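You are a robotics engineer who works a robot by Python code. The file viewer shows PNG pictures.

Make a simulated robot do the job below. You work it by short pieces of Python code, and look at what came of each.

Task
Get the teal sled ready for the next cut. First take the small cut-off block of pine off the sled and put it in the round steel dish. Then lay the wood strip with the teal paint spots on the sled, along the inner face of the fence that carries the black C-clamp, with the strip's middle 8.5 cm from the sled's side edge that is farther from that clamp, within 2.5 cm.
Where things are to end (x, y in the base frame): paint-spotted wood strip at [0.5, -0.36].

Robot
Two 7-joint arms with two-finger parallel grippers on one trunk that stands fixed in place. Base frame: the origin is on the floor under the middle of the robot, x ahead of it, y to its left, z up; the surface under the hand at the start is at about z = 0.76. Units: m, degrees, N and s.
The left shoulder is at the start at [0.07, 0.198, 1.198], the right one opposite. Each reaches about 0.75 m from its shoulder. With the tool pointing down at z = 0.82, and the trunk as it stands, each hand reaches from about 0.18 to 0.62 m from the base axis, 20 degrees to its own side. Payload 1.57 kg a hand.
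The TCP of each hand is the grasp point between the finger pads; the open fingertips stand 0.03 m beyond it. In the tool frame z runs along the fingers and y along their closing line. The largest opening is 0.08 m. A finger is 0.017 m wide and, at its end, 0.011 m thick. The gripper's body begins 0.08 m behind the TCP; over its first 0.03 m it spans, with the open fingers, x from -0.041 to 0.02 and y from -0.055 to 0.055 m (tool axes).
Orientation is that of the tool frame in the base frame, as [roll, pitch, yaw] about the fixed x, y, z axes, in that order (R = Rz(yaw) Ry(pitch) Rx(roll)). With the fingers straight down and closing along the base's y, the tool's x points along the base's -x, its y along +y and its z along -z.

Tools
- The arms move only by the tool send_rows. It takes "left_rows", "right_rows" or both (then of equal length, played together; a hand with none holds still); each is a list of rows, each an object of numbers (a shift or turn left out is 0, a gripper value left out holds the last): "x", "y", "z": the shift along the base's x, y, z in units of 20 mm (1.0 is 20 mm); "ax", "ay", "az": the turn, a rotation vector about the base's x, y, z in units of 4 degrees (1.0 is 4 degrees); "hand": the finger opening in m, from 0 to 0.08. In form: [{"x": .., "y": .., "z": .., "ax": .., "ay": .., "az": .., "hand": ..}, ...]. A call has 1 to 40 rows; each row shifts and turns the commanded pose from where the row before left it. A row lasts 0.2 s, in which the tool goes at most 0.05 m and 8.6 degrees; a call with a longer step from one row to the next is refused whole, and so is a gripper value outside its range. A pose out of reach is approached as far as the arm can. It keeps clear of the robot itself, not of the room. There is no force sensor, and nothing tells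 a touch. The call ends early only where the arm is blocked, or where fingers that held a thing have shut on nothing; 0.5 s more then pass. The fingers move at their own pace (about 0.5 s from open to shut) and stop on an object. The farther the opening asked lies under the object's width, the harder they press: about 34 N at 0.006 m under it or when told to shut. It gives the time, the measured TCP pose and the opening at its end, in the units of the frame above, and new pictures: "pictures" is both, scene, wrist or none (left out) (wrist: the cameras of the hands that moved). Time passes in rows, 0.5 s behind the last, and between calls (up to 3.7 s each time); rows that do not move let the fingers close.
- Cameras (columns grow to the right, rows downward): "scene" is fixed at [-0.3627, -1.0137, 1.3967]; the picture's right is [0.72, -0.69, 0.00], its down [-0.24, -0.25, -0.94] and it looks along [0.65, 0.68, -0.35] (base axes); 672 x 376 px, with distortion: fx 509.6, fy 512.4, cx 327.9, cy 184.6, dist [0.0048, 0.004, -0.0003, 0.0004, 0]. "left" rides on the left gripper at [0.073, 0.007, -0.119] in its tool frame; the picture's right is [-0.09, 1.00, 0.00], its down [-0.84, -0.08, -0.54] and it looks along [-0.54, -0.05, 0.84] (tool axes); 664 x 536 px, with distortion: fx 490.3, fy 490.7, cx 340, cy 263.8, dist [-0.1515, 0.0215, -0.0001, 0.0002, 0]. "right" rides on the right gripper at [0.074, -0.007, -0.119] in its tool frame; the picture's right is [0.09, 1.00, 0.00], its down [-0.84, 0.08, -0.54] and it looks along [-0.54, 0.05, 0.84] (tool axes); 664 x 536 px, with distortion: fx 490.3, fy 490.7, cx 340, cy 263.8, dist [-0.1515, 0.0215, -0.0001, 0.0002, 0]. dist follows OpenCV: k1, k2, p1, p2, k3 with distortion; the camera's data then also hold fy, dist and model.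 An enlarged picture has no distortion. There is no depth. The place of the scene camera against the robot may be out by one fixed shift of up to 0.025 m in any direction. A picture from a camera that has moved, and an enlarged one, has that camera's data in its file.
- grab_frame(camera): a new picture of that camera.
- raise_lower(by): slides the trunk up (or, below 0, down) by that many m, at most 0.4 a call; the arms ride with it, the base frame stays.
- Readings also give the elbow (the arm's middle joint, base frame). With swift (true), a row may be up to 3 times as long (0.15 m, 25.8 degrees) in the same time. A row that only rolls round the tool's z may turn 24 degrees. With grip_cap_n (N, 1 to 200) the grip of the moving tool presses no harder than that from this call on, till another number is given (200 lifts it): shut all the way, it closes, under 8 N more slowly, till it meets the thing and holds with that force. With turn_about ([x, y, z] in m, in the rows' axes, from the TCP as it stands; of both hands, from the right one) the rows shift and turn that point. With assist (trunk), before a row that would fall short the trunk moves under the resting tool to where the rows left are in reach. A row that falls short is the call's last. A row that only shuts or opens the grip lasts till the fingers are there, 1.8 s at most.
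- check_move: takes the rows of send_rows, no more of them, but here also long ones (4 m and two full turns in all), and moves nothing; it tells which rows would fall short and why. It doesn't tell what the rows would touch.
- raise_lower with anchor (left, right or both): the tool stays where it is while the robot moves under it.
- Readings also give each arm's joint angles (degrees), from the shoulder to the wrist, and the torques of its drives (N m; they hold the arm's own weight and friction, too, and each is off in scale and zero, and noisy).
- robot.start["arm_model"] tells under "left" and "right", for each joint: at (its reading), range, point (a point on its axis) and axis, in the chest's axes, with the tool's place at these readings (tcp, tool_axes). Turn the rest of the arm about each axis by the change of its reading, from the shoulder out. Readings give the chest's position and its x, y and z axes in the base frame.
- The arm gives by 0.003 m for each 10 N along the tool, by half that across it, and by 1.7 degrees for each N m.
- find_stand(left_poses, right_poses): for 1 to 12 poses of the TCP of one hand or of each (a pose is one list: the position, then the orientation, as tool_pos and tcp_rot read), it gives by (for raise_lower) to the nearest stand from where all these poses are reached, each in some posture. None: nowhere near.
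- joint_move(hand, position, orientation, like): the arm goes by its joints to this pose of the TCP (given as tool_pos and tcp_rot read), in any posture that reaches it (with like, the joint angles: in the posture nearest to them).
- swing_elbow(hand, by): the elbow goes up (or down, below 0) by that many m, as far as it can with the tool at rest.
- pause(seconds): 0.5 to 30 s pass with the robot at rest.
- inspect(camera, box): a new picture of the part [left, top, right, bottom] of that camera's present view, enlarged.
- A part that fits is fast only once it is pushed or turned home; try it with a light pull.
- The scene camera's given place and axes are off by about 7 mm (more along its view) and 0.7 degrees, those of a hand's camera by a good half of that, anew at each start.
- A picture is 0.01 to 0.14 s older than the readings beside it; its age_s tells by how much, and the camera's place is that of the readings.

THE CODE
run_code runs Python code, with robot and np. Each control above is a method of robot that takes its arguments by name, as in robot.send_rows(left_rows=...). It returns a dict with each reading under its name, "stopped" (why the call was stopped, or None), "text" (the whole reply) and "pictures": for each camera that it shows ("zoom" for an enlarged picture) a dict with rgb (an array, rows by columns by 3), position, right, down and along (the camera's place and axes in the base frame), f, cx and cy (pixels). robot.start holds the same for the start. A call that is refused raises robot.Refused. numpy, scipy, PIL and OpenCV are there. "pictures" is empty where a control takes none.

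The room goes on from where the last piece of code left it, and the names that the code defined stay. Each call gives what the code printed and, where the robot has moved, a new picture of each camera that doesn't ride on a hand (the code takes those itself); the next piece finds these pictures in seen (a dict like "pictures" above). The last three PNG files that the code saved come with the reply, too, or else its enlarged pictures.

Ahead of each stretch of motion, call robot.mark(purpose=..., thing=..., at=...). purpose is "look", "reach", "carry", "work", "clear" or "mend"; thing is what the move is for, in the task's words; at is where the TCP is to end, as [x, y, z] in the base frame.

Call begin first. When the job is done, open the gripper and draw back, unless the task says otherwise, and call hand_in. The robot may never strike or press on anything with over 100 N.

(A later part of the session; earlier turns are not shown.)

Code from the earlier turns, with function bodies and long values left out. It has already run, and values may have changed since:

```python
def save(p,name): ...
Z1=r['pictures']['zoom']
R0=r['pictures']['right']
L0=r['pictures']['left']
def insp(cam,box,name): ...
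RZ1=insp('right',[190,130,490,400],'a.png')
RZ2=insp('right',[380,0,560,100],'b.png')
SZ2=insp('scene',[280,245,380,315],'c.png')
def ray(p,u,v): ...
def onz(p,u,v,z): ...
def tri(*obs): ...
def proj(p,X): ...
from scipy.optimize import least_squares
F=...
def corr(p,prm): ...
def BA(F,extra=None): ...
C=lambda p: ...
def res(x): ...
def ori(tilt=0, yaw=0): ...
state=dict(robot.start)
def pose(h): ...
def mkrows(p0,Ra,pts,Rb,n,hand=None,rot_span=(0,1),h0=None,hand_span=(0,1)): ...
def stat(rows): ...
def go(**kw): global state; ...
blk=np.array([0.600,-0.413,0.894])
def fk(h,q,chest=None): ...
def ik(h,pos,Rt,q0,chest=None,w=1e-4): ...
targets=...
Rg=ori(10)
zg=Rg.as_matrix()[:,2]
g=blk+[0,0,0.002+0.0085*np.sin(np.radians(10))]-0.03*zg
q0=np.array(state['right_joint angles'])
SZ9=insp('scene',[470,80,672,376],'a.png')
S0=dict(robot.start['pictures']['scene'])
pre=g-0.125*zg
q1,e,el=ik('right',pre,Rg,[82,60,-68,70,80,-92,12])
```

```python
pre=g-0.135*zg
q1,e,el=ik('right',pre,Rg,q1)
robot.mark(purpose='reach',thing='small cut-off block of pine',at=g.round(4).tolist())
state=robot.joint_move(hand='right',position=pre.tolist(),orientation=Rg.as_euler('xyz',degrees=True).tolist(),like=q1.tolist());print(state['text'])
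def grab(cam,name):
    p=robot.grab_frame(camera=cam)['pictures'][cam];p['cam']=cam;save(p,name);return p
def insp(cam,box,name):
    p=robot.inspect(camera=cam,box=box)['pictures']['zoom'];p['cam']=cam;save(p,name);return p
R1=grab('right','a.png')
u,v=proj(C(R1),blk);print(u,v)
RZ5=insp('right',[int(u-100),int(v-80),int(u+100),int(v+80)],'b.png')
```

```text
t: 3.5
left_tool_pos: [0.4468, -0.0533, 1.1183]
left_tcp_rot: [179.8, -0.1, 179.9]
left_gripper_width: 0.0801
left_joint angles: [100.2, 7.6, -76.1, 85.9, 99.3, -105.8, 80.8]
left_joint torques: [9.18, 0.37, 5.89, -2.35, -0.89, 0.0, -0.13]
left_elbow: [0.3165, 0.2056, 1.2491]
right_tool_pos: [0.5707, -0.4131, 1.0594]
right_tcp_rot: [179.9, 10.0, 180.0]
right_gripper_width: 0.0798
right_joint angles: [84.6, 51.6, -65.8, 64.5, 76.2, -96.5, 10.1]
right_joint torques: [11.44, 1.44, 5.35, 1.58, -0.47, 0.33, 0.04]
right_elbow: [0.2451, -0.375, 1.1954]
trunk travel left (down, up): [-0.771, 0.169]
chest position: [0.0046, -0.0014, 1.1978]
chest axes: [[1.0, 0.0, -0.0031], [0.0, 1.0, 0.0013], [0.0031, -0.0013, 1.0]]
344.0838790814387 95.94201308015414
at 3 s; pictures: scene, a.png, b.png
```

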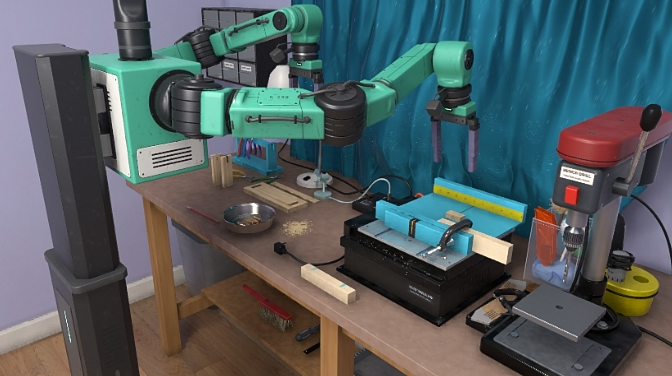

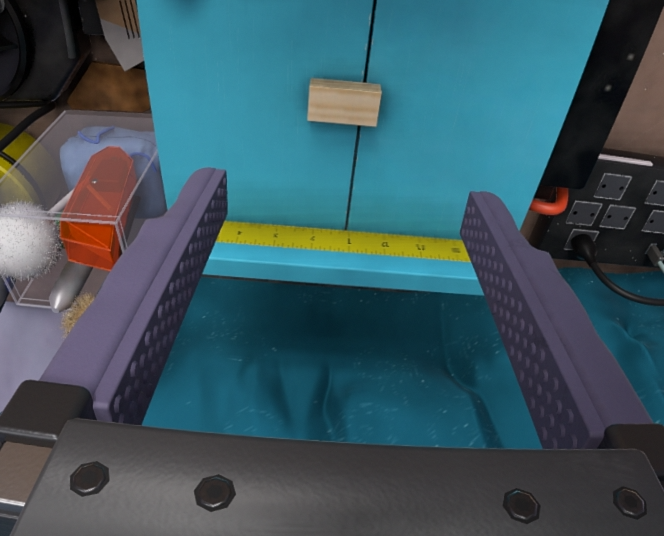

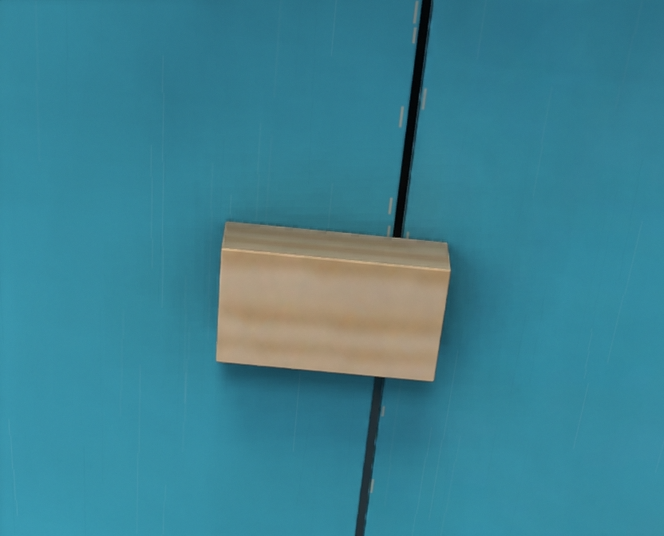

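```python
for n,uv in {'b1':(221,249),'b2':(451,270),'b3':(434,381),'b4':(216,361),'b1b':(226,221),'b2b':(447,242)}.items(): F[n].append((RZ5,*uv))
F['kerf'].append((R1,347.5,230))
def extra(P): return [(P['s1b'][2]-0.76)/0.004]
prm,P=BA(F,extra)
SZ10=insp('scene',[190,0,400,200],'a.png')
SZ11=insp('scene',[215,195,285,240],'b.png')
LZ4=insp('left',[440,0,610,70],'c.png')
```

```text
cost 8.423396928150314
scene [-0.0048  0.0045  0.0004] [-0.1178 -0.7095 -0.8302]
left [ 0.0008 -0.0013 -0.0028] [0.1519 0.0273 0.0905]
right [-0.0014  0.0014  0.0013] [-0.4374 -0.2397  0.1148]
basescrew [ 0.3953 -0.2384  0.7688] [[-0.1, 0.1], [-0.3, 0.3], [-0.8, 0.0]]
tscrew [ 0.4242 -0.2962  0.8895] [[-0.1, -0.2], [0.3, 0.2], [0.4, 0.2]]
chip1 [ 0.4731 -0.3108  0.9305] [[0.0, -0.2], [0.4, -0.1], [0.7, -0.1]]
chip2 [ 0.4733 -0.2843  0.9307] [[0.0, -0.0], [0.0, -0.0]]
kerf [ 0.7005 -0.4026  0.8948] [[0.3, 0.3], [0.0, -0.4], [-0.2, -0.3], [-1.4, 0.1]]
two [ 0.7007 -0.4258  0.9067] [[-0.1, -0.2], [0.2, 0.2], [0.1, 0.1]]
twelve [ 0.7003 -0.3752  0.9072] [[0.1, 0.2], [0.1, -0.5], [0.4, -0.4]]
s1 [ 0.3078 -0.3538  0.7874] [[-0.2, 0.1], [-0.3, -0.0]]
s2 [ 0.3318 -0.3535  0.7862] [[0.3, -0.2], [0.5, 0.0]]
s3 [ 0.3082 -0.1974  0.7862] [[0.3, -0.1], [0.5, 0.2]]
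s4 [ 0.332  -0.1975  0.7867] [[-0.0, 0.0], [-0.1, -0.0]]
s1b [ 0.3078 -0.3536  0.7599] [[-0.6, 0.3], [-1.1, -0.1]]
b1 [ 0.591  -0.4332  0.9066] [[0.1, -0.4], [1.6, -0.4], [0.4, -0.2]]
b2 [ 0.5908 -0.3934  0.9071] [[0.5, 0.9], [-0.3, 0.3], [-0.4, -0.3]]
b3 [ 0.6118 -0.3933  0.9071] [[-0.2, 0.1], [0.1, 0.0], [0.2, -0.0]]
b4 [ 0.6117 -0.4332  0.9069] [[-0.0, -0.0], [0.4, -0.1], [0.2, -0.1]]
b1b [ 0.5907 -0.4331  0.8954] [[0.1, -0.2], [-0.5, 0.0], [-0.3, 0.2]]
b2b [ 0.5909 -0.3934  0.8952] [[-0.3, -0.3], [-0.2, -0.1], [0.1, 0.2]]
c1 [0.432  0.0177 0.7627] [[0.3, -0.5], [0.7, -0.0]]
c2 [ 0.448  -0.0005  0.763 ] [[0.2, -0.3], [0.4, -0.0]]
c3 [0.4523 0.0444 0.7629] [[0.2, -0.3], [0.4, -0.0]]
c4 [0.4774 0.035  0.7632] [[-0.1, 0.1], [-0.1, 0.0]]
c5 [ 0.4813 -0.0051  0.7631] [[0.2, -0.3], [0.4, -0.1]]
c6 [0.4969 0.0189 0.7638] [[-0.0, 0.0], [-0.0, 0.0]]
p1 [0.511  0.1075 0.7764] [[-0.4, 0.6], [-0.8, 0.0]]
p2 [0.5921 0.1104 0.7749] [[-0.3, 0.6], [-0.7, 0.1]]
ff1 [ 0.6997 -0.2798  0.935 ] [[-0.0, 0.0], [-0.1, 0.0]]
ff2 [ 0.7165 -0.2785  0.9341] [[-0.3, 0.3], [-0.7, 0.3]]
ff4 [ 0.7159 -0.5289  0.9342] [[-0.1, 0.1], [-0.1, 0.1]]
stop1 [ 0.4913 -0.4396  0.9321] [[-0.7, 0.7], [-0.6, 0.2]]
stop2 [ 0.5097 -0.4396  0.9325] [[-0.1, 0.1], [-0.1, 0.0]]
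sc1 [ 0.4398 -0.4085  0.8905] [[-0.2, 0.2], [-0.2, 0.0]]
sc2 [ 0.4403 -0.3933  0.89  ] [[0.5, -0.4], [0.5, -0.1]]
nf1 [ 0.4735 -0.2774  0.9305] [[-0.2, 0.4], [-0.4, 0.3]]
nf2 [ 0.4918 -0.2778  0.9307] [[0.2, -0.6], [0.7, -0.5]]
nf1b [ 0.4737 -0.2778  0.8899] [[-0.2, 0.4], [-0.5, 0.3]]
at 3 s; pictures: a.png, b.png, c.png
```

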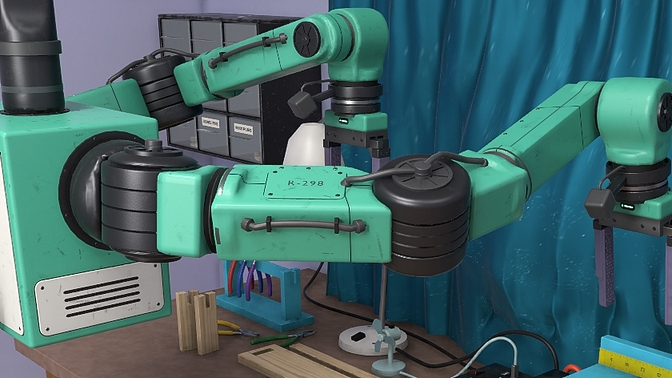

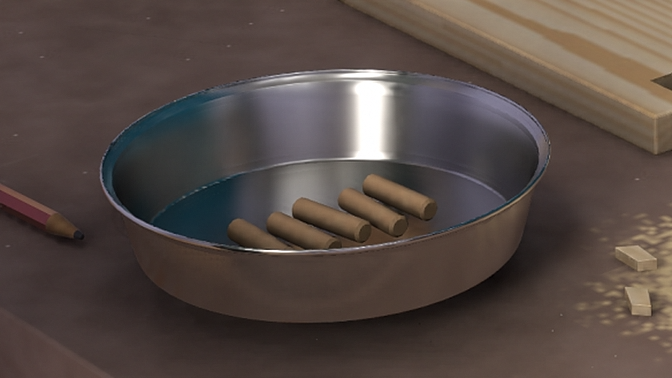

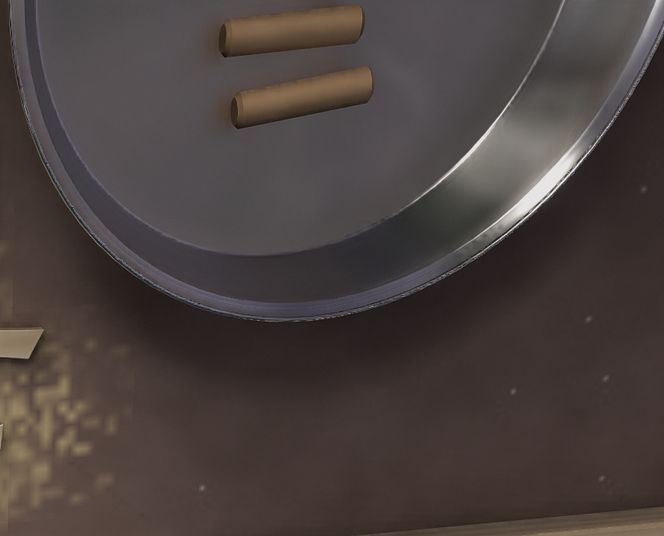

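```python
blk=np.array([0.6013,-0.4133,0.8952])
g=blk+[0,0,0.002+0.0085*np.sin(np.radians(10))]-0.03*zg
p0,Ra=pose('right')
rows=mkrows(p0,Ra,[g],Rg,9,hand=0.06);stat(rows)
print(robot.check_move(right_rows=rows)['text'])
rows+=[{},{'hand':0.0}]
r=go(right_rows=rows,grip_cap_n=18,pictures='wrist');save(r['pictures']['right'],'a.png')
SZ12=insp('scene',[410,170,510,240],'b.png')
print(g)
print('lamp base',tri((C(L0),622,281),(C(SZ10),358,335)))
for uv in [(310,124),(285,160)]:
    o,d=ray(C(SZ10),*uv)
    for y in (0.1,0.2,0.3,0.4): print(uv,o+d*(y-o[1])/d[1])
print('blocks',onz(C(SZ10),205,352,0.76),'rack',onz(C(SZ10),285,330,0.76))
```

```text
9 max step 0.023201923882314613 max turn 0.016598079561041316
every row is in reach
t: 7.0
left_tool_pos: [0.4469, -0.0533, 1.1182]
left_tcp_rot: [179.8, -0.1, 179.9]
left_gripper_width: 0.0801
left_joint angles: [100.2, 7.6, -76.1, 85.9, 99.3, -105.8, 80.8]
left_joint torques: [9.13, 0.81, 6.07, -2.18, -0.88, -0.04, -0.1]
left_elbow: [0.3165, 0.2056, 1.2491]
right_tool_pos: [0.5964, -0.4118, 0.9268]
right_tcp_rot: [179.9, 9.8, -179.9]
right_gripper_width: 0.039
right_joint angles: [73.1, 41.4, -67.8, 47.2, 72.8, -79.4, 3.6]
right_joint torques: [13.04, 2.47, 3.92, 1.62, -0.62, 0.36, 0.05]
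right_elbow: [0.2706, -0.3447, 1.1468]
right joints allow a turn about the tool's z of: [170.0, -170.0]
trunk travel left (down, up): [-0.771, 0.169]
chest position: [0.0048, -0.0013, 1.1978]
chest axes: [[1.0, 0.0, -0.0034], [0.0, 1.0, 0.0013], [0.0034, -0.0013, 1.0]]
[ 0.5961 -0.4133  0.9282]
lamp base (array([0.7147, 0.2581, 0.7872]), [0.0004, 0.0004])
(310, 124) [0.4932 0.1    1.2025]
(310, 124) [0.5706 0.2    1.1854]
(310, 124) [0.648  0.3    1.1683]
(310, 124) [0.7254 0.4    1.1512]
(285, 160) [0.4474 0.1    1.1565]
(285, 160) [0.5207 0.2    1.1353]
(285, 160) [0.594  0.3    1.1141]
(285, 160) [0.6673 0.4    1.0929]
blocks [0.4962 0.4299 0.76  ] rack [0.6762 0.43   0.76  ]
at 7 s; pictures: scene, a.png, b.png
```

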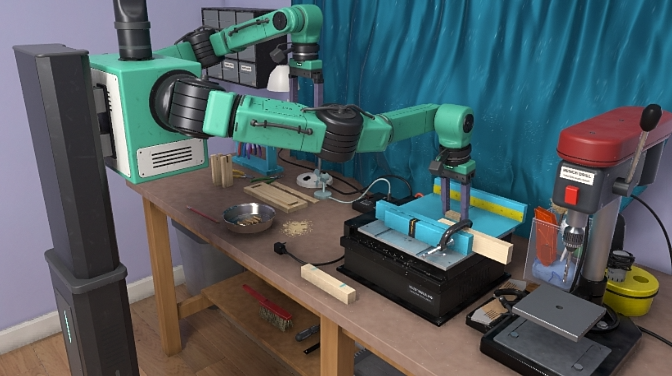

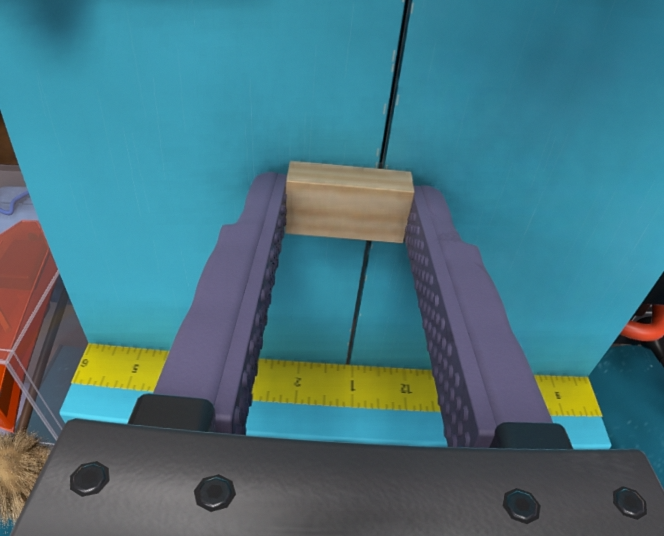

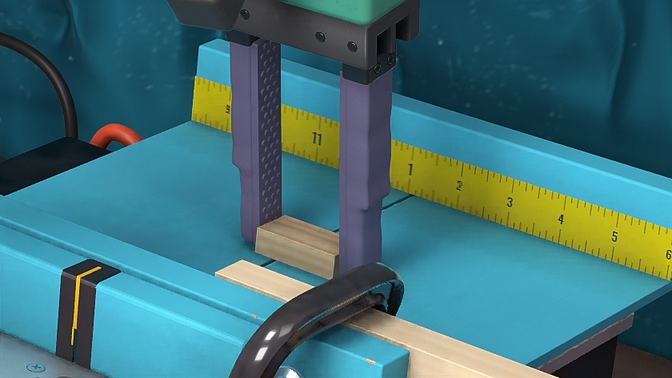

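```python
pg,Rgr=pose('right')
blk_tool=Rgr.inv().apply(np.array([0.6013,pg[1],0.8952])-pg);print(blk_tool)
Rd=ori(9.8,90)
rr=mkrows(pg,Rgr,[pg+[-0.004,0.003,0.04],[0.55,-0.33,1.015],[0.45,-0.12,0.99],[0.374,0.10,0.89]],Rd,24,rot_span=(0.18,1));stat(rr)
pl,Rl=pose('left')
ll=mkrows(pl,Rl,[[0.375,0.13,1.13],[0.33,0.33,1.13]],Rl,16)+[{}]*8;stat(ll)
print(robot.check_move(right_rows=rr,left_rows=ll)['text'])
a=pg.copy();b=pl.copy()
for r1,l1 in zip(rr,ll):
    a+=[r1.get(k,0)*.02 for k in 'xyz'];b+=[l1.get(k,0)*.02 for k in 'xyz'];print(a,b)
```

```text
[ 0.0006 -0.0001  0.032 ]
24 max step 0.04218955784690209 max turn 6.836764639041673
24 max step 0.03897589180965378 max turn 0.0
every row is in reach
[ 0.5964 -0.4118  0.9299] [ 0.4452 -0.0498  1.1185]
[ 0.596  -0.4115  0.9389] [ 0.4403 -0.0394  1.1196]
[ 0.5947 -0.4106  0.953 ] [ 0.4325 -0.0224  1.1212]
[ 0.5921 -0.4085  0.968 ] [0.4223 0.0005 1.1233]
[ 0.5859 -0.3991  0.9835] [0.4104 0.0287 1.1257]
[ 0.5742 -0.3774  1.    ] [0.3978 0.061  1.1279]
[ 0.5587 -0.3471  1.0126] [0.3854 0.0965 1.1295]
[ 0.5434 -0.3172  1.0148] [0.3739 0.1337 1.13  ]
[ 0.5272 -0.2853  1.0133] [0.3635 0.1712 1.13  ]
[ 0.5096 -0.2503  1.0102] [0.3542 0.2077 1.13  ]
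[ 0.4915 -0.2132  1.0056] [0.3463 0.2416 1.13  ]
[ 0.4738 -0.1754  0.9998] [0.3401 0.2715 1.13  ]
[ 0.4574 -0.138   0.9933] [0.3354 0.2963 1.13  ]
[ 0.4429 -0.1022  0.9862] [0.3323 0.3147 1.13  ]
[ 0.4297 -0.068   0.9762] [0.3306 0.3261 1.13  ]
[ 0.4177 -0.0357  0.9639] [0.33 0.33 1.13]
[ 0.4071 -0.0059  0.9505] [0.33 0.33 1.13]
[0.398  0.0209 0.9368] [0.33 0.33 1.13]
[0.3905 0.0443 0.9239] [0.33 0.33 1.13]
[0.3844 0.0639 0.9124] [0.33 0.33 1.13]
[0.3798 0.0795 0.9029] [0.33 0.33 1.13]
[0.3765 0.0908 0.8958] [0.33 0.33 1.13]
[0.3746 0.0977 0.8915] [0.33 0.33 1.13]
[0.374 0.1   0.89 ] [0.33 0.33 1.13]
at 7 s; pictures: scene
```

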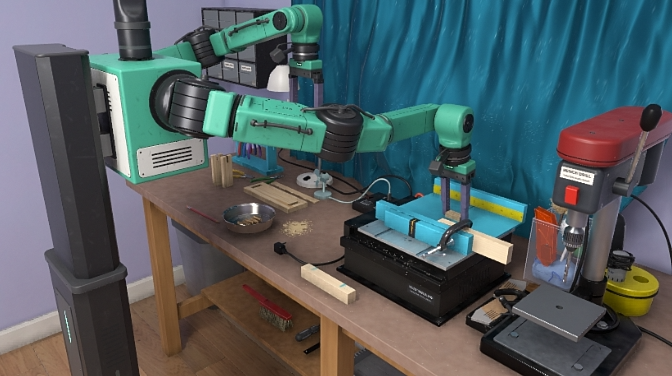

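```python
robot.mark(purpose='carry',thing='small cut-off block of pine, to the round steel dish',at=[0.372,0.137,0.806])
r=go(right_rows=rr,left_rows=ll,pictures='none')
R2=grab('right','a.png')
SZ13=insp('scene',[200,150,320,245],'b.png')
L1=grab('left','c.png')
```

```text
t: 12.8
left_tool_pos: [0.3294, 0.3328, 1.1315]
left_tcp_rot: [179.9, -0.1, 179.9]
left_gripper_width: 0.0801
left_joint angles: [102.2, 91.1, -68.4, 130.3, 113.1, -115.3, 44.3]
left_joint torques: [4.79, -1.16, 5.3, -2.54, -0.76, -0.07, -0.09]
left_elbow: [0.0894, 0.4489, 1.2095]
right_tool_pos: [0.3731, 0.1002, 0.8927]
right_tcp_rot: [-179.7, 9.9, -90.0]
right_gripper_width: 0.039
right_joint angles: [66.2, 12.9, -88.2, 106.2, 65.8, -82.8, 2.4]
right_joint torques: [9.69, -1.7, 6.13, 2.06, -0.56, 0.32, 0.01]
right_elbow: [0.2992, -0.229, 1.098]
left joints allow a turn about the tool's z of: [210.0, -120.0]
right joints allow a turn about the tool's z of: [190.0, -180.0]
trunk travel left (down, up): [-0.771, 0.169]
chest position: [0.0028, 0.0002, 1.1967]
chest axes: [[1.0, 0.0, -0.002], [0.0, 1.0, -0.0012], [0.002, 0.0012, 1.0]]
at 13 s; pictures: scene, a.png, b.png, c.png
```

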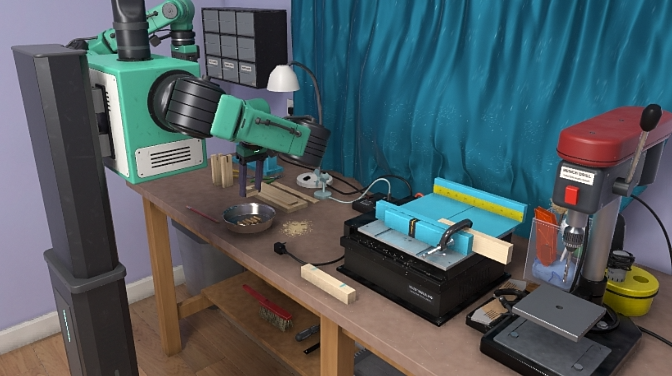

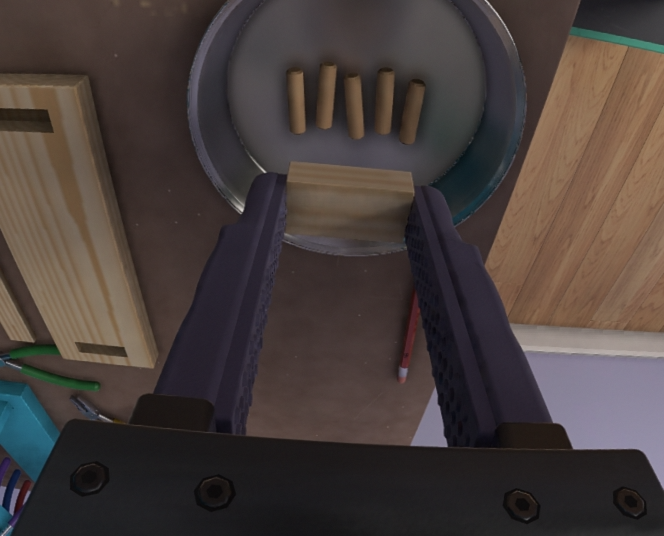

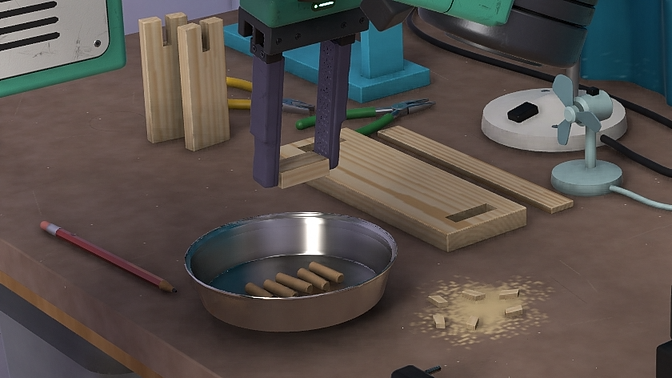

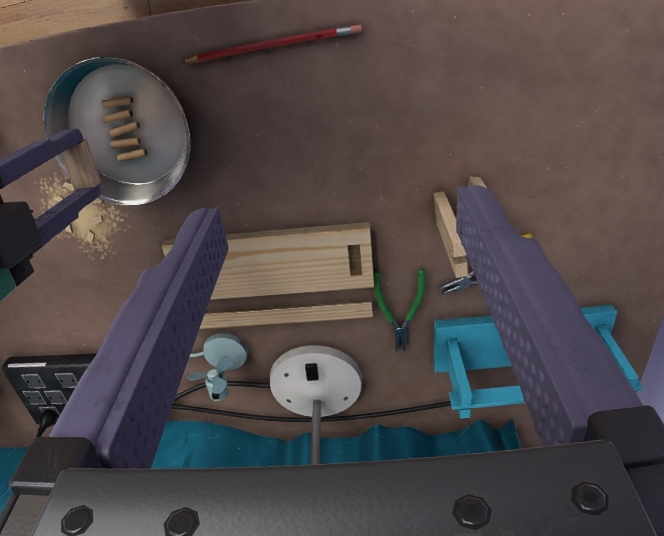

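```python
RZ6=insp('right',[180,0,540,270],'a.png')
LZ5=insp('left',[30,50,210,210],'b.png')
```

```text
at 13 s; pictures: a.png, b.png
```

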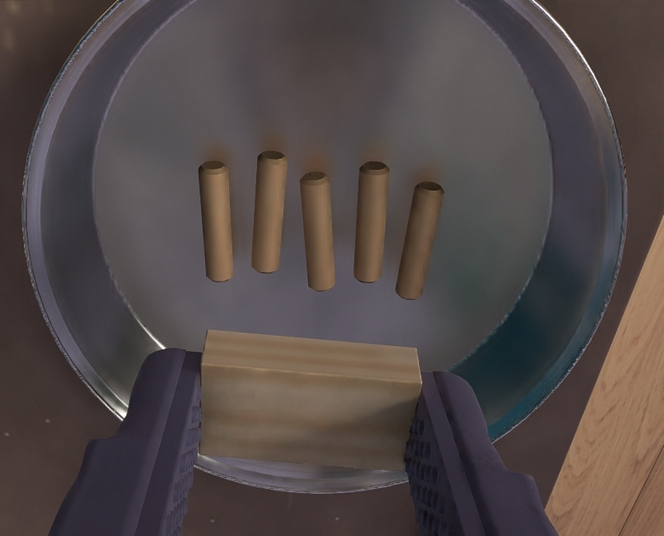

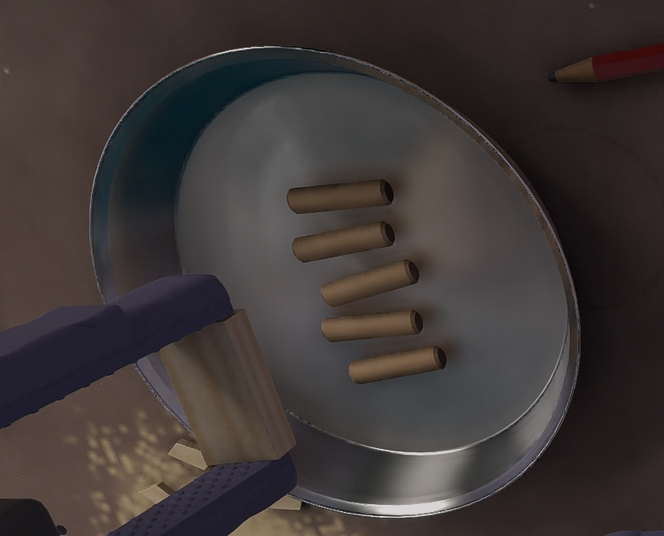

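```python
print(tri((C(RZ6),213,164),(C(SZ11),430,210),(C(LZ4),234,113)))
print(tri((C(RZ6),272,155),(C(SZ11),399,227),(C(LZ4),222,40)))
print(tri((C(RZ6),315,175),(C(SZ11),363,233)))
for uv in [(441,358),(418,322),(414,272),(390,234),(388,192)]: print(onz(C(LZ5),*uv,0.778))
fl=[(C(RZ6),[(190,4),(140,50),(105,115),(93,185),(103,255),(135,320),(470,355),(520,298),(549,220),(548,140),(520,65),(470,5)]),
(C(LZ5),[(300,73),(240,92),(195,145),(176,215),(182,270),(320,432),(410,453),(480,440),(540,395)]),
(C(SZ11),[(160,215),(200,183),(260,168),(350,159),(430,167),(480,183)]),
(C(LZ4),[(38,20),(55,100),(100,182),(170,236),(260,255),(350,237),(440,183),(520,82)])]
def res(x): return [np.linalg.norm(onz(p,u,v,x[2])[:2]-x[:2])-x[3] for p,l in fl for u,v in l]
s=least_squares(res,[.37,.11,.77,.06]);print(s.x,np.abs(s.fun).max())
p0,Ra=pose('right');print('block bottom',p0+Ra.apply(blk_tool))
print(tri((C(RZ6),208,330),(C(SZ13),329,174)),tri((C(RZ6),416,348),(C(SZ13),282,189)))
```

```text
(array([0.4007, 0.0931, 0.7787]), [0.0034, 0.0012, 0.0024])
(array([0.3854, 0.0891, 0.7786]), [0.0032, 0.001, 0.0024])
(array([0.3721, 0.0924, 0.7795]), [0.0018, 0.0018])
[0.3987 0.1258 0.778 ]
[0.3859 0.122  0.778 ]
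[0.3695 0.1261 0.778 ]
[0.3568 0.1223 0.778 ]
[0.3439 0.1261 0.778 ]
[0.3699 0.11   0.7727 0.0636] 0.0036445351948629703
block bottom [0.3733 0.1052 0.8611]
(array([0.3916, 0.0893, 0.8633]), [0.0016, 0.0016]) (array([0.3528, 0.0898, 0.8625]), [0.0014, 0.0014])
at 13 s; pictures: none, as the robot has not moved
```

```python
print([onz(C(RZ6),*uv,0.778) for uv in [(219,276),(321,286),(409,294)]])
tgt=np.array([0.371,0.1435,0.7745])-Rd.apply(blk_tool);print(tgt)
rows=mkrows(p0,Ra,[tgt+[0,-0.004,0.045],tgt],Rd,9);stat(rows)
print(robot.check_move(right_rows=rows)['text'])
r=go(right_rows=rows)
R3=grab('right','a.png')
SZ14=insp('scene',[205,175,305,245],'b.png')
LZ6=insp('left',[30,50,210,210],'c.png')
```

```text
[array([0.395 , 0.1256, 0.778 ]), array([0.3658, 0.1258, 0.778 ]), array([0.3403, 0.1259, 0.778 ])]
[0.3709 0.1386 0.8061]
9 max step 0.016056756654385742 max turn 0.05248773020182661
every row is in reach
t: 14.7
left_tool_pos: [0.3293, 0.3328, 1.1317]
left_tcp_rot: [179.9, -0.1, 179.9]
left_gripper_width: 0.0801
left_joint angles: [102.1, 91.2, -68.6, 130.5, 112.9, -115.1, 44.3]
left_joint torques: [4.2, -1.85, 5.02, -2.74, -0.86, 0.05, -0.22]
left_elbow: [0.087, 0.4475, 1.2117]
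right_tool_pos: [0.3718, 0.1376, 0.8059]
right_tcp_rot: [-179.9, 9.7, -90.0]
right_gripper_width: 0.039
right_joint angles: [59.5, 1.7, -96.7, 86.9, 59.6, -72.0, -0.8]
right_joint torques: [7.78, -1.96, 4.88, 1.9, -0.5, 0.5, -0.06]
right_elbow: [0.2856, -0.1775, 1.0699]
right joints allow a turn about the tool's z of: [190.0, -180.0]
trunk travel left (down, up): [-0.771, 0.169]
chest position: [0.0017, 0.0014, 1.1984]
chest axes: [[1.0, 0.0, -0.0018], [0.0, 1.0, -0.0013], [0.0018, 0.0013, 1.0]]
at 15 s; pictures: scene, a.png, b.png, c.png
```

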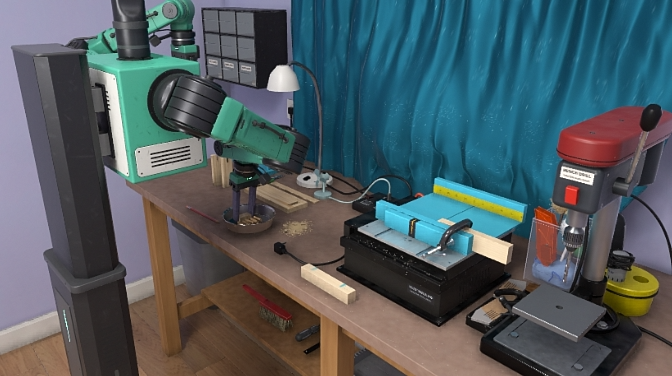

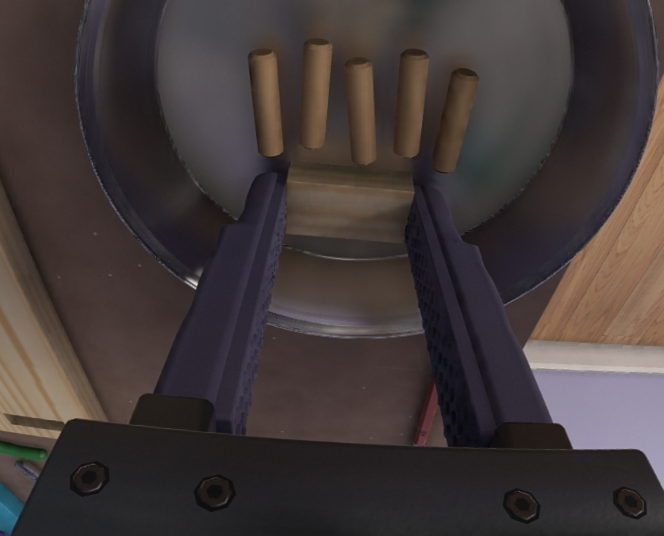

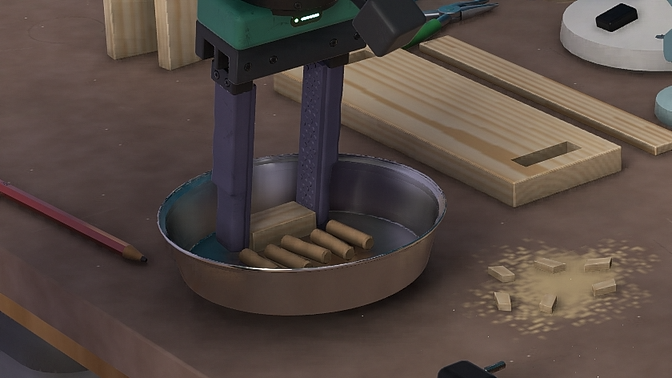

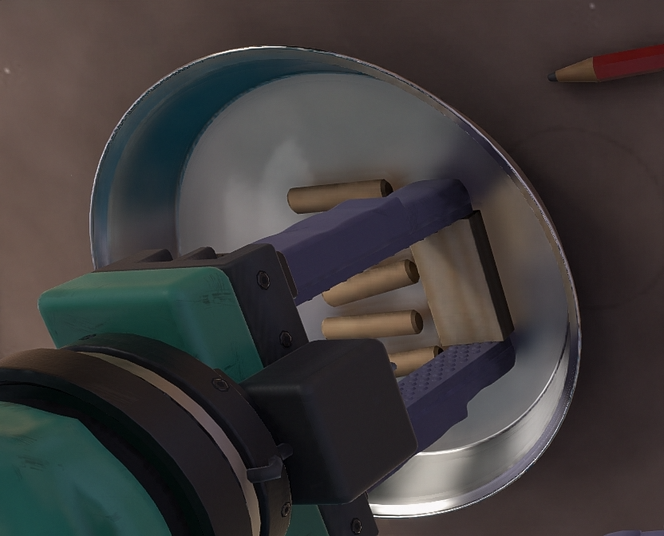

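```python
p0,Ra=pose('right')
Rs=ori(0,90)
sg=np.array([0.320,-0.2756,0.799])
rows=mkrows(p0,Ra,[p0+[0,-0.006,0.045],[0.355,0.02,0.905],[0.328,-0.18,0.905],sg+[0,0,0.065]],Rs,20,rot_span=(0.25,1));stat(rows)
t=robot.check_move(right_rows=rows)['text'];print(t)
if 'every row' in t:
    robot.mark(purpose='clear',thing='small cut-off block of pine',at=p0.tolist())
    state=robot.send_rows(right_rows=[{'hand':0.05}]);print(state['right_gripper_width'])
    robot.mark(purpose='reach',thing='wood strip with the teal paint spots',at=sg.tolist())
    r=go(right_rows=rows)
    R4=grab('right','a.png')
    SZ15=insp('scene',[260,200,400,320],'b.png')
    LZ7=insp('left',[30,50,210,210],'c.png')
```

```text
20 max step 0.03843148849711569 max turn 0.9686143086361335
every row is in reach
0.0502
t: 20.4
left_tool_pos: [0.3291, 0.3325, 1.132]
left_tcp_rot: [179.8, -0.1, 179.9]
left_gripper_width: 0.0801
left_joint angles: [102.0, 91.3, -68.6, 130.2, 112.9, -115.1, 44.0]
left_joint torques: [4.32, -1.3, 4.95, -3.05, -0.86, 0.0, -0.13]
left_elbow: [0.0896, 0.4502, 1.2123]
right_tool_pos: [0.3198, -0.2772, 0.8641]
right_tcp_rot: [179.5, 0.4, -89.9]
right_gripper_width: 0.0502
right_joint angles: [44.5, 88.4, -75.6, 139.0, 65.3, -71.0, -35.6]
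right_joint torques: [4.33, 4.79, 4.82, 1.65, -0.6, 0.19, 0.01]
right_elbow: [0.0977, -0.4453, 1.1815]
right joints allow a turn about the tool's z of: [200.0, -130.0]
trunk travel left (down, up): [-0.771, 0.169]
chest position: [0.0018, 0.0004, 1.1981]
chest axes: [[1.0, 0.0, -0.0014], [0.0, 1.0, -0.0001], [0.0014, 0.0001, 1.0]]
at 20 s; pictures: scene, a.png, b.png, c.png
```

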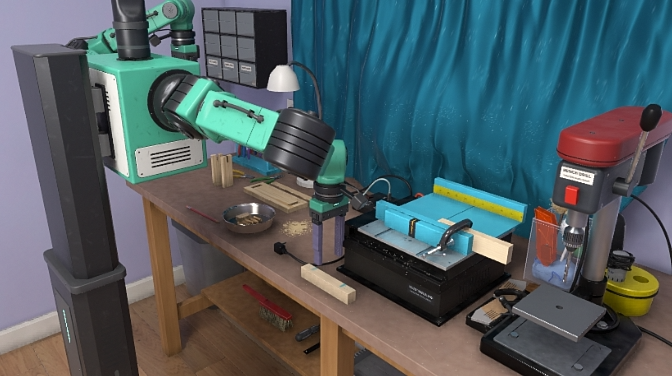

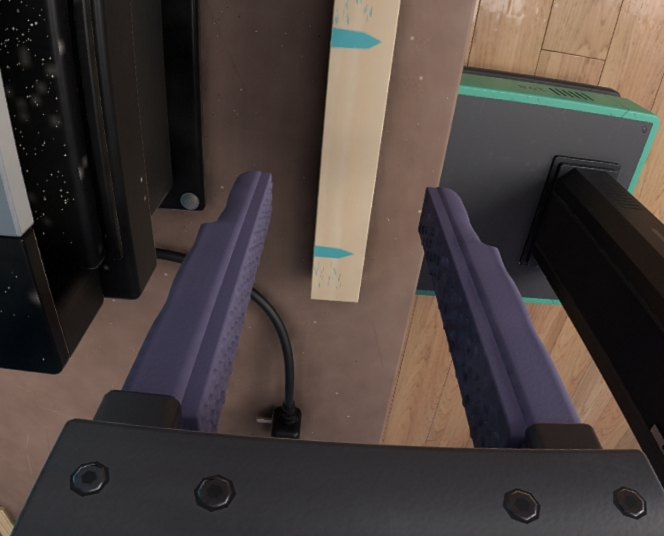

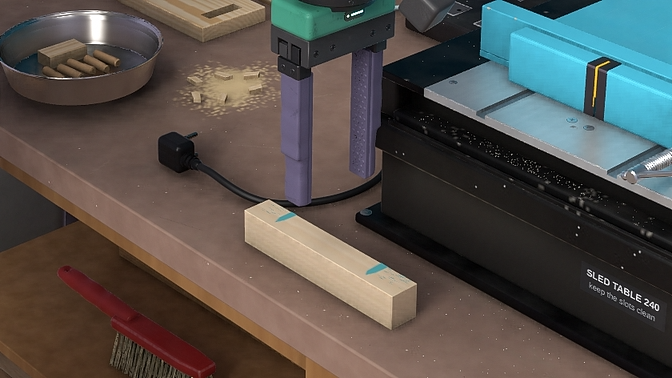

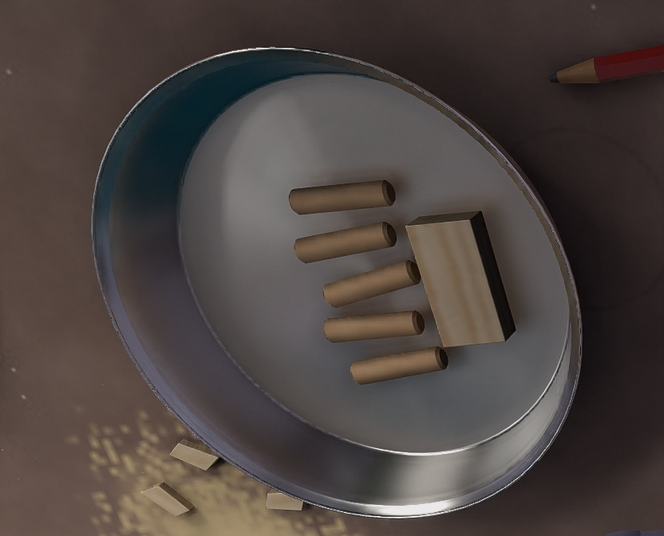

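```python
for uv in [(311,298),(358,302),(334,2),(400,2),(322,150),(379,150)]: print(uv,onz(C(R4),*uv,0.7868))
print(onz(C(R4),189,201,0.7688),P['basescrew'])
print(tri((C(R4),311,298),(C(RZ2),583,224),(C(SZ2),221,98)),tri((C(R4),358,302),(C(RZ2),609,134),(C(SZ2),179,117)))
p0,Ra=pose('right')
def intool(p,u,v,xt=0.0085):
    o,d=ray(C(p),u,v);o=Ra.inv().apply(o-p0);d=Ra.inv().apply(d);return o+d*(xt-o[0])/d[0]
for uv in [(272,174),(248,171),(238,177),(217,222),(201,225),(172,310),(427,187),(450,188),(459,196),(480,243),(498,249),(522,320)]: print(uv,intool(R4,*uv))
print('saw top front', onz(C(R4),33,232,0.889),onz(C(R4),62,370,0.889))
```

```text
(311, 298) [ 0.3278 -0.1983  0.7868]
(358, 302) [ 0.304  -0.1978  0.7868]
(334, 2) [ 0.3278 -0.3343  0.7868]
(400, 2) [ 0.3038 -0.3367  0.7868]
(322, 150) [ 0.3279 -0.2763  0.7868]
(379, 150) [ 0.3041 -0.2785  0.7868]
[ 0.391  -0.2383  0.7688] [ 0.3953 -0.2384  0.7688]
(array([ 0.3299, -0.1991,  0.7886]), [0.0022, 0.002, 0.0006]) (array([ 0.3062, -0.1991,  0.7884]), [0.002, 0.002, 0.0006])
(272, 174) [ 0.0085 -0.0236  0.0275]
(248, 171) [ 0.0085 -0.0315  0.0284]
(238, 177) [ 0.0085 -0.0338  0.0231]
(217, 222) [ 0.0085 -0.0339 -0.0065]
(201, 225) [ 0.0085 -0.0376 -0.0087]
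(172, 310) [ 0.0085 -0.0351 -0.0435]
(427, 187) [0.0085 0.0268 0.0277]
(450, 188) [0.0085 0.0346 0.0287]
(459, 196) [0.0085 0.0365 0.023 ]
(480, 243) [ 0.0085  0.0363 -0.0063]
(498, 249) [ 0.0085  0.0407 -0.0087]
(522, 320) [ 0.0085  0.0381 -0.0385]
saw top front [ 0.3937 -0.2903  0.889 ] [ 0.3976 -0.2444  0.889 ]
at 20 s; pictures: none, as the robot has not moved
```

```python
sg=np.array([0.318,-0.276,0.800])
robot.mark(purpose='reach',thing='wood strip with the teal paint spots',at=sg.tolist())
rows=mkrows(p0,Ra,[sg],Rs,6);stat(rows)
t=robot.check_move(right_rows=rows)['text'];print(t)
if 'every row' in t:
    r=go(right_rows=rows+[{},{'hand':0.0}],grip_cap_n=25)
    R5=grab('right','a.png')
    SZ16=insp('scene',[270,220,390,315],'b.png')
```

```text
6 max step 0.016034123767764866 max turn 0.15608244424881992
every row is in reach
t: 23.7
left_tool_pos: [0.3292, 0.3324, 1.132]
left_tcp_rot: [179.8, -0.1, 179.9]
left_gripper_width: 0.0801
left_joint angles: [102.0, 91.3, -68.6, 130.2, 112.9, -115.1, 44.0]
left_joint torques: [4.67, -1.25, 4.81, -2.82, -0.81, -0.04, -0.11]
left_elbow: [0.0896, 0.4502, 1.2123]
right_tool_pos: [0.3184, -0.2726, 0.799]
right_tcp_rot: [-179.9, 0.0, -90.4]
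right_gripper_width: 0.0236
right_joint angles: [37.4, 81.1, -80.8, 130.3, 53.6, -64.0, -32.4]
right_joint torques: [5.22, 5.37, 4.75, 2.35, -0.56, 0.23, 0.04]
right_elbow: [0.1108, -0.4408, 1.1475]
right joints allow a turn about the tool's z of: [200.0, -140.0]
trunk travel left (down, up): [-0.771, 0.169]
chest position: [0.002, 0.0004, 1.1981]
chest axes: [[1.0, 0.0, -0.0016], [0.0, 1.0, -0.0001], [0.0016, 0.0001, 1.0]]
at 24 s; pictures: scene, a.png, b.png
```

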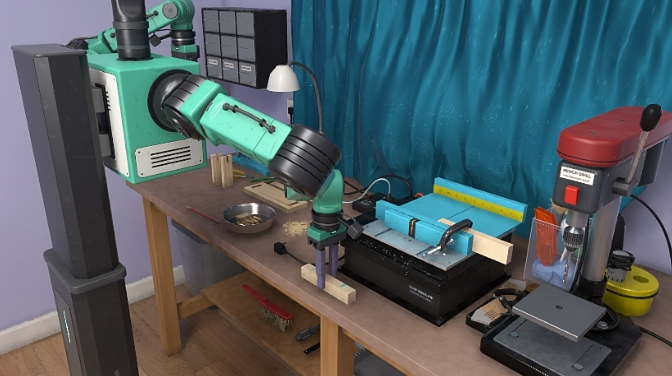

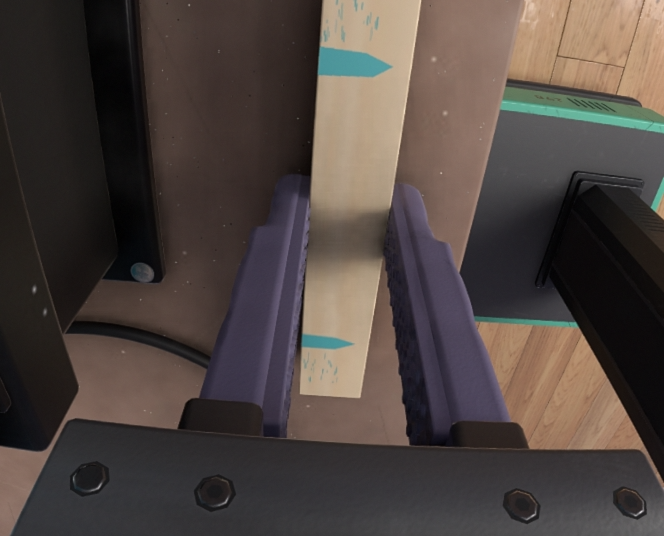

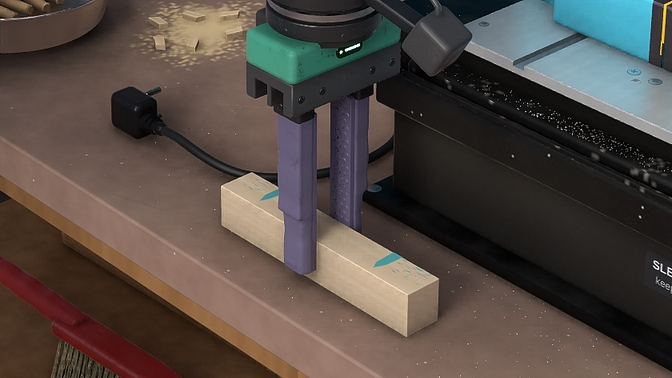

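```python
ps,Rsr=pose('right')
print([onz(C(R5),*uv,0.7868) for uv in [(300,394),(360,398),(322,2),(420,2)]])
rows=mkrows(ps,Rsr,[[0.324,-0.278,0.90],[0.375,-0.30,0.99],[0.455,-0.332,1.008],[0.521,-0.353,0.992]],Rs,17);stat(rows)
t=robot.check_move(right_rows=rows)['text'];print(t)
if 'every row' in t:
    robot.mark(purpose='carry',thing='wood strip with the teal paint spots, to the fence with the C-clamp',at=[0.521,-0.354,0.934])
    r=go(right_rows=rows)
    R6=grab('right','a.png')
    SZ17=insp('scene',[365,165,505,260],'b.png')
```

```text
[array([ 0.3288, -0.1981,  0.7868]), array([ 0.3051, -0.1979,  0.7868]), array([ 0.329 , -0.3366,  0.7868]), array([ 0.305 , -0.3389,  0.7868])]
17 max step 0.03729973243697937 max turn 0.03633837823374423
every row is in reach
t: 27.6
left_tool_pos: [0.329, 0.3325, 1.132]
left_tcp_rot: [179.8, -0.1, 179.9]
left_gripper_width: 0.0801
left_joint angles: [102.1, 91.5, -68.5, 130.4, 113.0, -115.2, 44.1]
left_joint torques: [4.29, -1.66, 5.11, -3.1, -0.83, -0.03, -0.1]
left_elbow: [0.0881, 0.4493, 1.213]
right_tool_pos: [0.5214, -0.3558, 0.9924]
right_tcp_rot: [-179.8, -0.2, -89.9]
right_gripper_width: 0.0236
right_joint angles: [70.5, 55.6, -61.5, 83.3, 77.3, -100.4, -66.3]
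right_joint torques: [10.89, 3.14, 6.01, 1.42, -0.56, 0.27, -0.02]
right_elbow: [0.2254, -0.3915, 1.1565]
right joints allow a turn about the tool's z of: [240.0, -100.0]
trunk travel left (down, up): [-0.771, 0.169]
chest position: [0.004, -0.0003, 1.1971]
chest axes: [[1.0, 0.0, -0.0023], [0.0, 1.0, -0.0001], [0.0023, 0.0001, 1.0]]
at 28 s; pictures: scene, a.png, b.png
```

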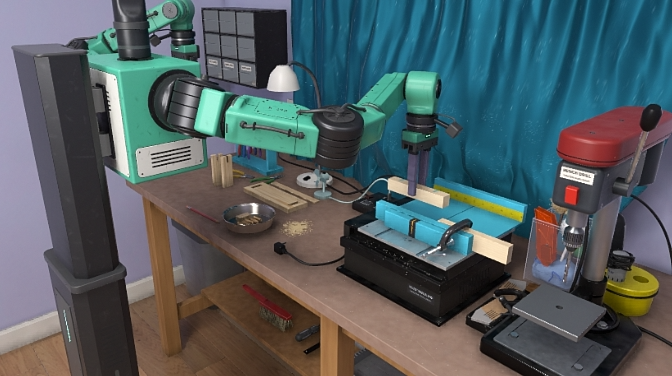

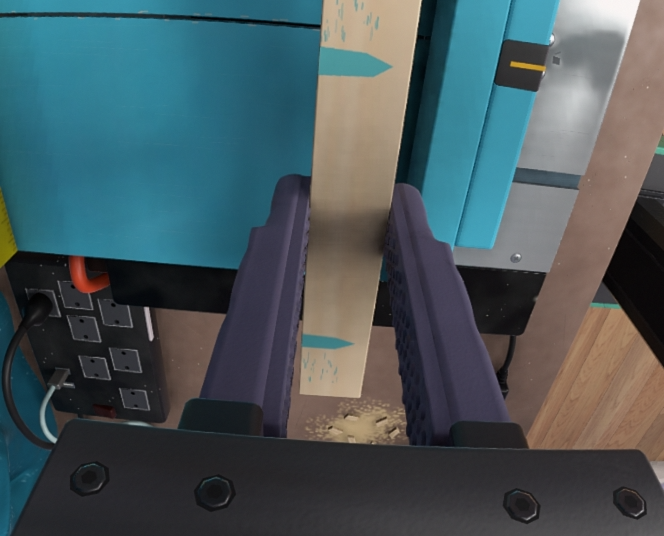

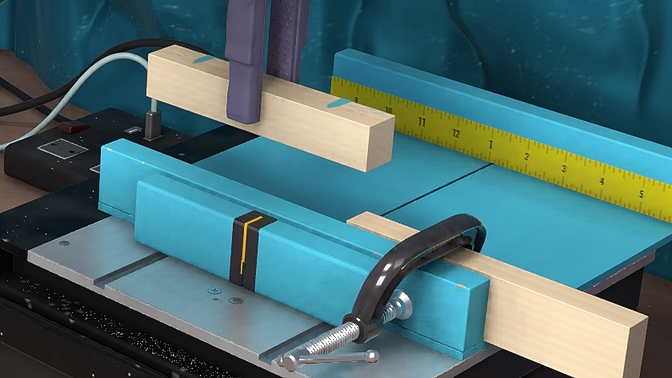

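```python
RZ7=insp('right',[340,0,580,200],'a.png')
for uv in [(456,2),(421,190),(511,2),(456,243)]: print(uv,onz(C(R6),*uv,0.931))
for uv in [(20,250),(235,268),(100,14),(310,26)]: print(uv,onz(C(R6),*uv,0.895))
print(onz(C(R6),516,258,0.8895),P['tscrew'])
p0,Ra=pose('right')
print([onz(C(R6),*uv,p0[2]-0.0122) for uv in [(300,394),(360,398),(322,2),(420,2)]])
print([onz(C(SZ17),*uv,p0[2]-0.0122) for uv in [(148,54),(177,44),(369,127),(395,116)]])
```

```text
(456, 2) [ 0.4898 -0.4188  0.931 ]
(421, 190) [ 0.4902 -0.348   0.931 ]
(511, 2) [ 0.4708 -0.4214  0.931 ]
(456, 243) [ 0.4707 -0.325   0.931 ]
(20, 250) [ 0.6958 -0.2789  0.895 ]
(235, 268) [ 0.573  -0.2785  0.895 ]
(100, 14) [ 0.6297 -0.4022  0.895 ]
(310, 26) [ 0.5403 -0.4016  0.895 ]
[ 0.422  -0.2955  0.8895] [ 0.4242 -0.2962  0.8895]
[array([ 0.5322, -0.2797,  0.9802]), array([ 0.5086, -0.2797,  0.9802]), array([ 0.5333, -0.4174,  0.9802]), array([ 0.5094, -0.4198,  0.9802])]
[array([ 0.5095, -0.2794,  0.9802]), array([ 0.536 , -0.2794,  0.9802]), array([ 0.5118, -0.4345,  0.9802]), array([ 0.536 , -0.4345,  0.9802])]
at 28 s; pictures: a.png
```

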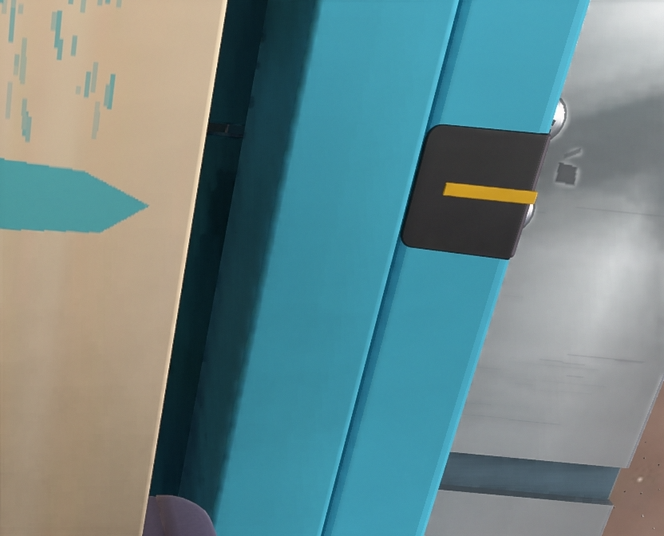

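```python
rows=mkrows(p0,Ra,[[0.521,-0.3552,0.9342]],Rs,7);stat(rows)
r=go(right_rows=rows)
R7=grab('right','a.png')
SZ18=insp('scene',[370,175,490,255],'b.png')
```

```text
7 max step 0.012951712397881995 max turn 0.06387313375993743
t: 29.3
left_tool_pos: [0.3291, 0.3324, 1.132]
left_tcp_rot: [179.8, -0.1, 179.9]
left_gripper_width: 0.0801
left_joint angles: [102.1, 91.4, -68.5, 130.4, 113.0, -115.2, 44.1]
left_joint torques: [4.21, -1.69, 5.18, -2.92, -0.85, -0.04, -0.12]
left_elbow: [0.0881, 0.4493, 1.213]
right_tool_pos: [0.5203, -0.3538, 0.934]
right_tcp_rot: [-179.9, -0.1, -89.9]
right_gripper_width: 0.0236
right_joint angles: [64.0, 55.1, -63.1, 82.3, 74.7, -92.7, -66.8]
right_joint torques: [10.06, 3.71, 5.99, 1.07, -0.37, 0.31, -0.04]
right_elbow: [0.2209, -0.3884, 1.1384]
right joints allow a turn about the tool's z of: [240.0, -100.0]
trunk travel left (down, up): [-0.771, 0.169]
chest position: [0.004, -0.0004, 1.1972]
chest axes: [[1.0, 0.0, -0.0023], [0.0, 1.0, 0.0], [0.0023, 0.0, 1.0]]
at 29 s; pictures: scene, a.png, b.png
```

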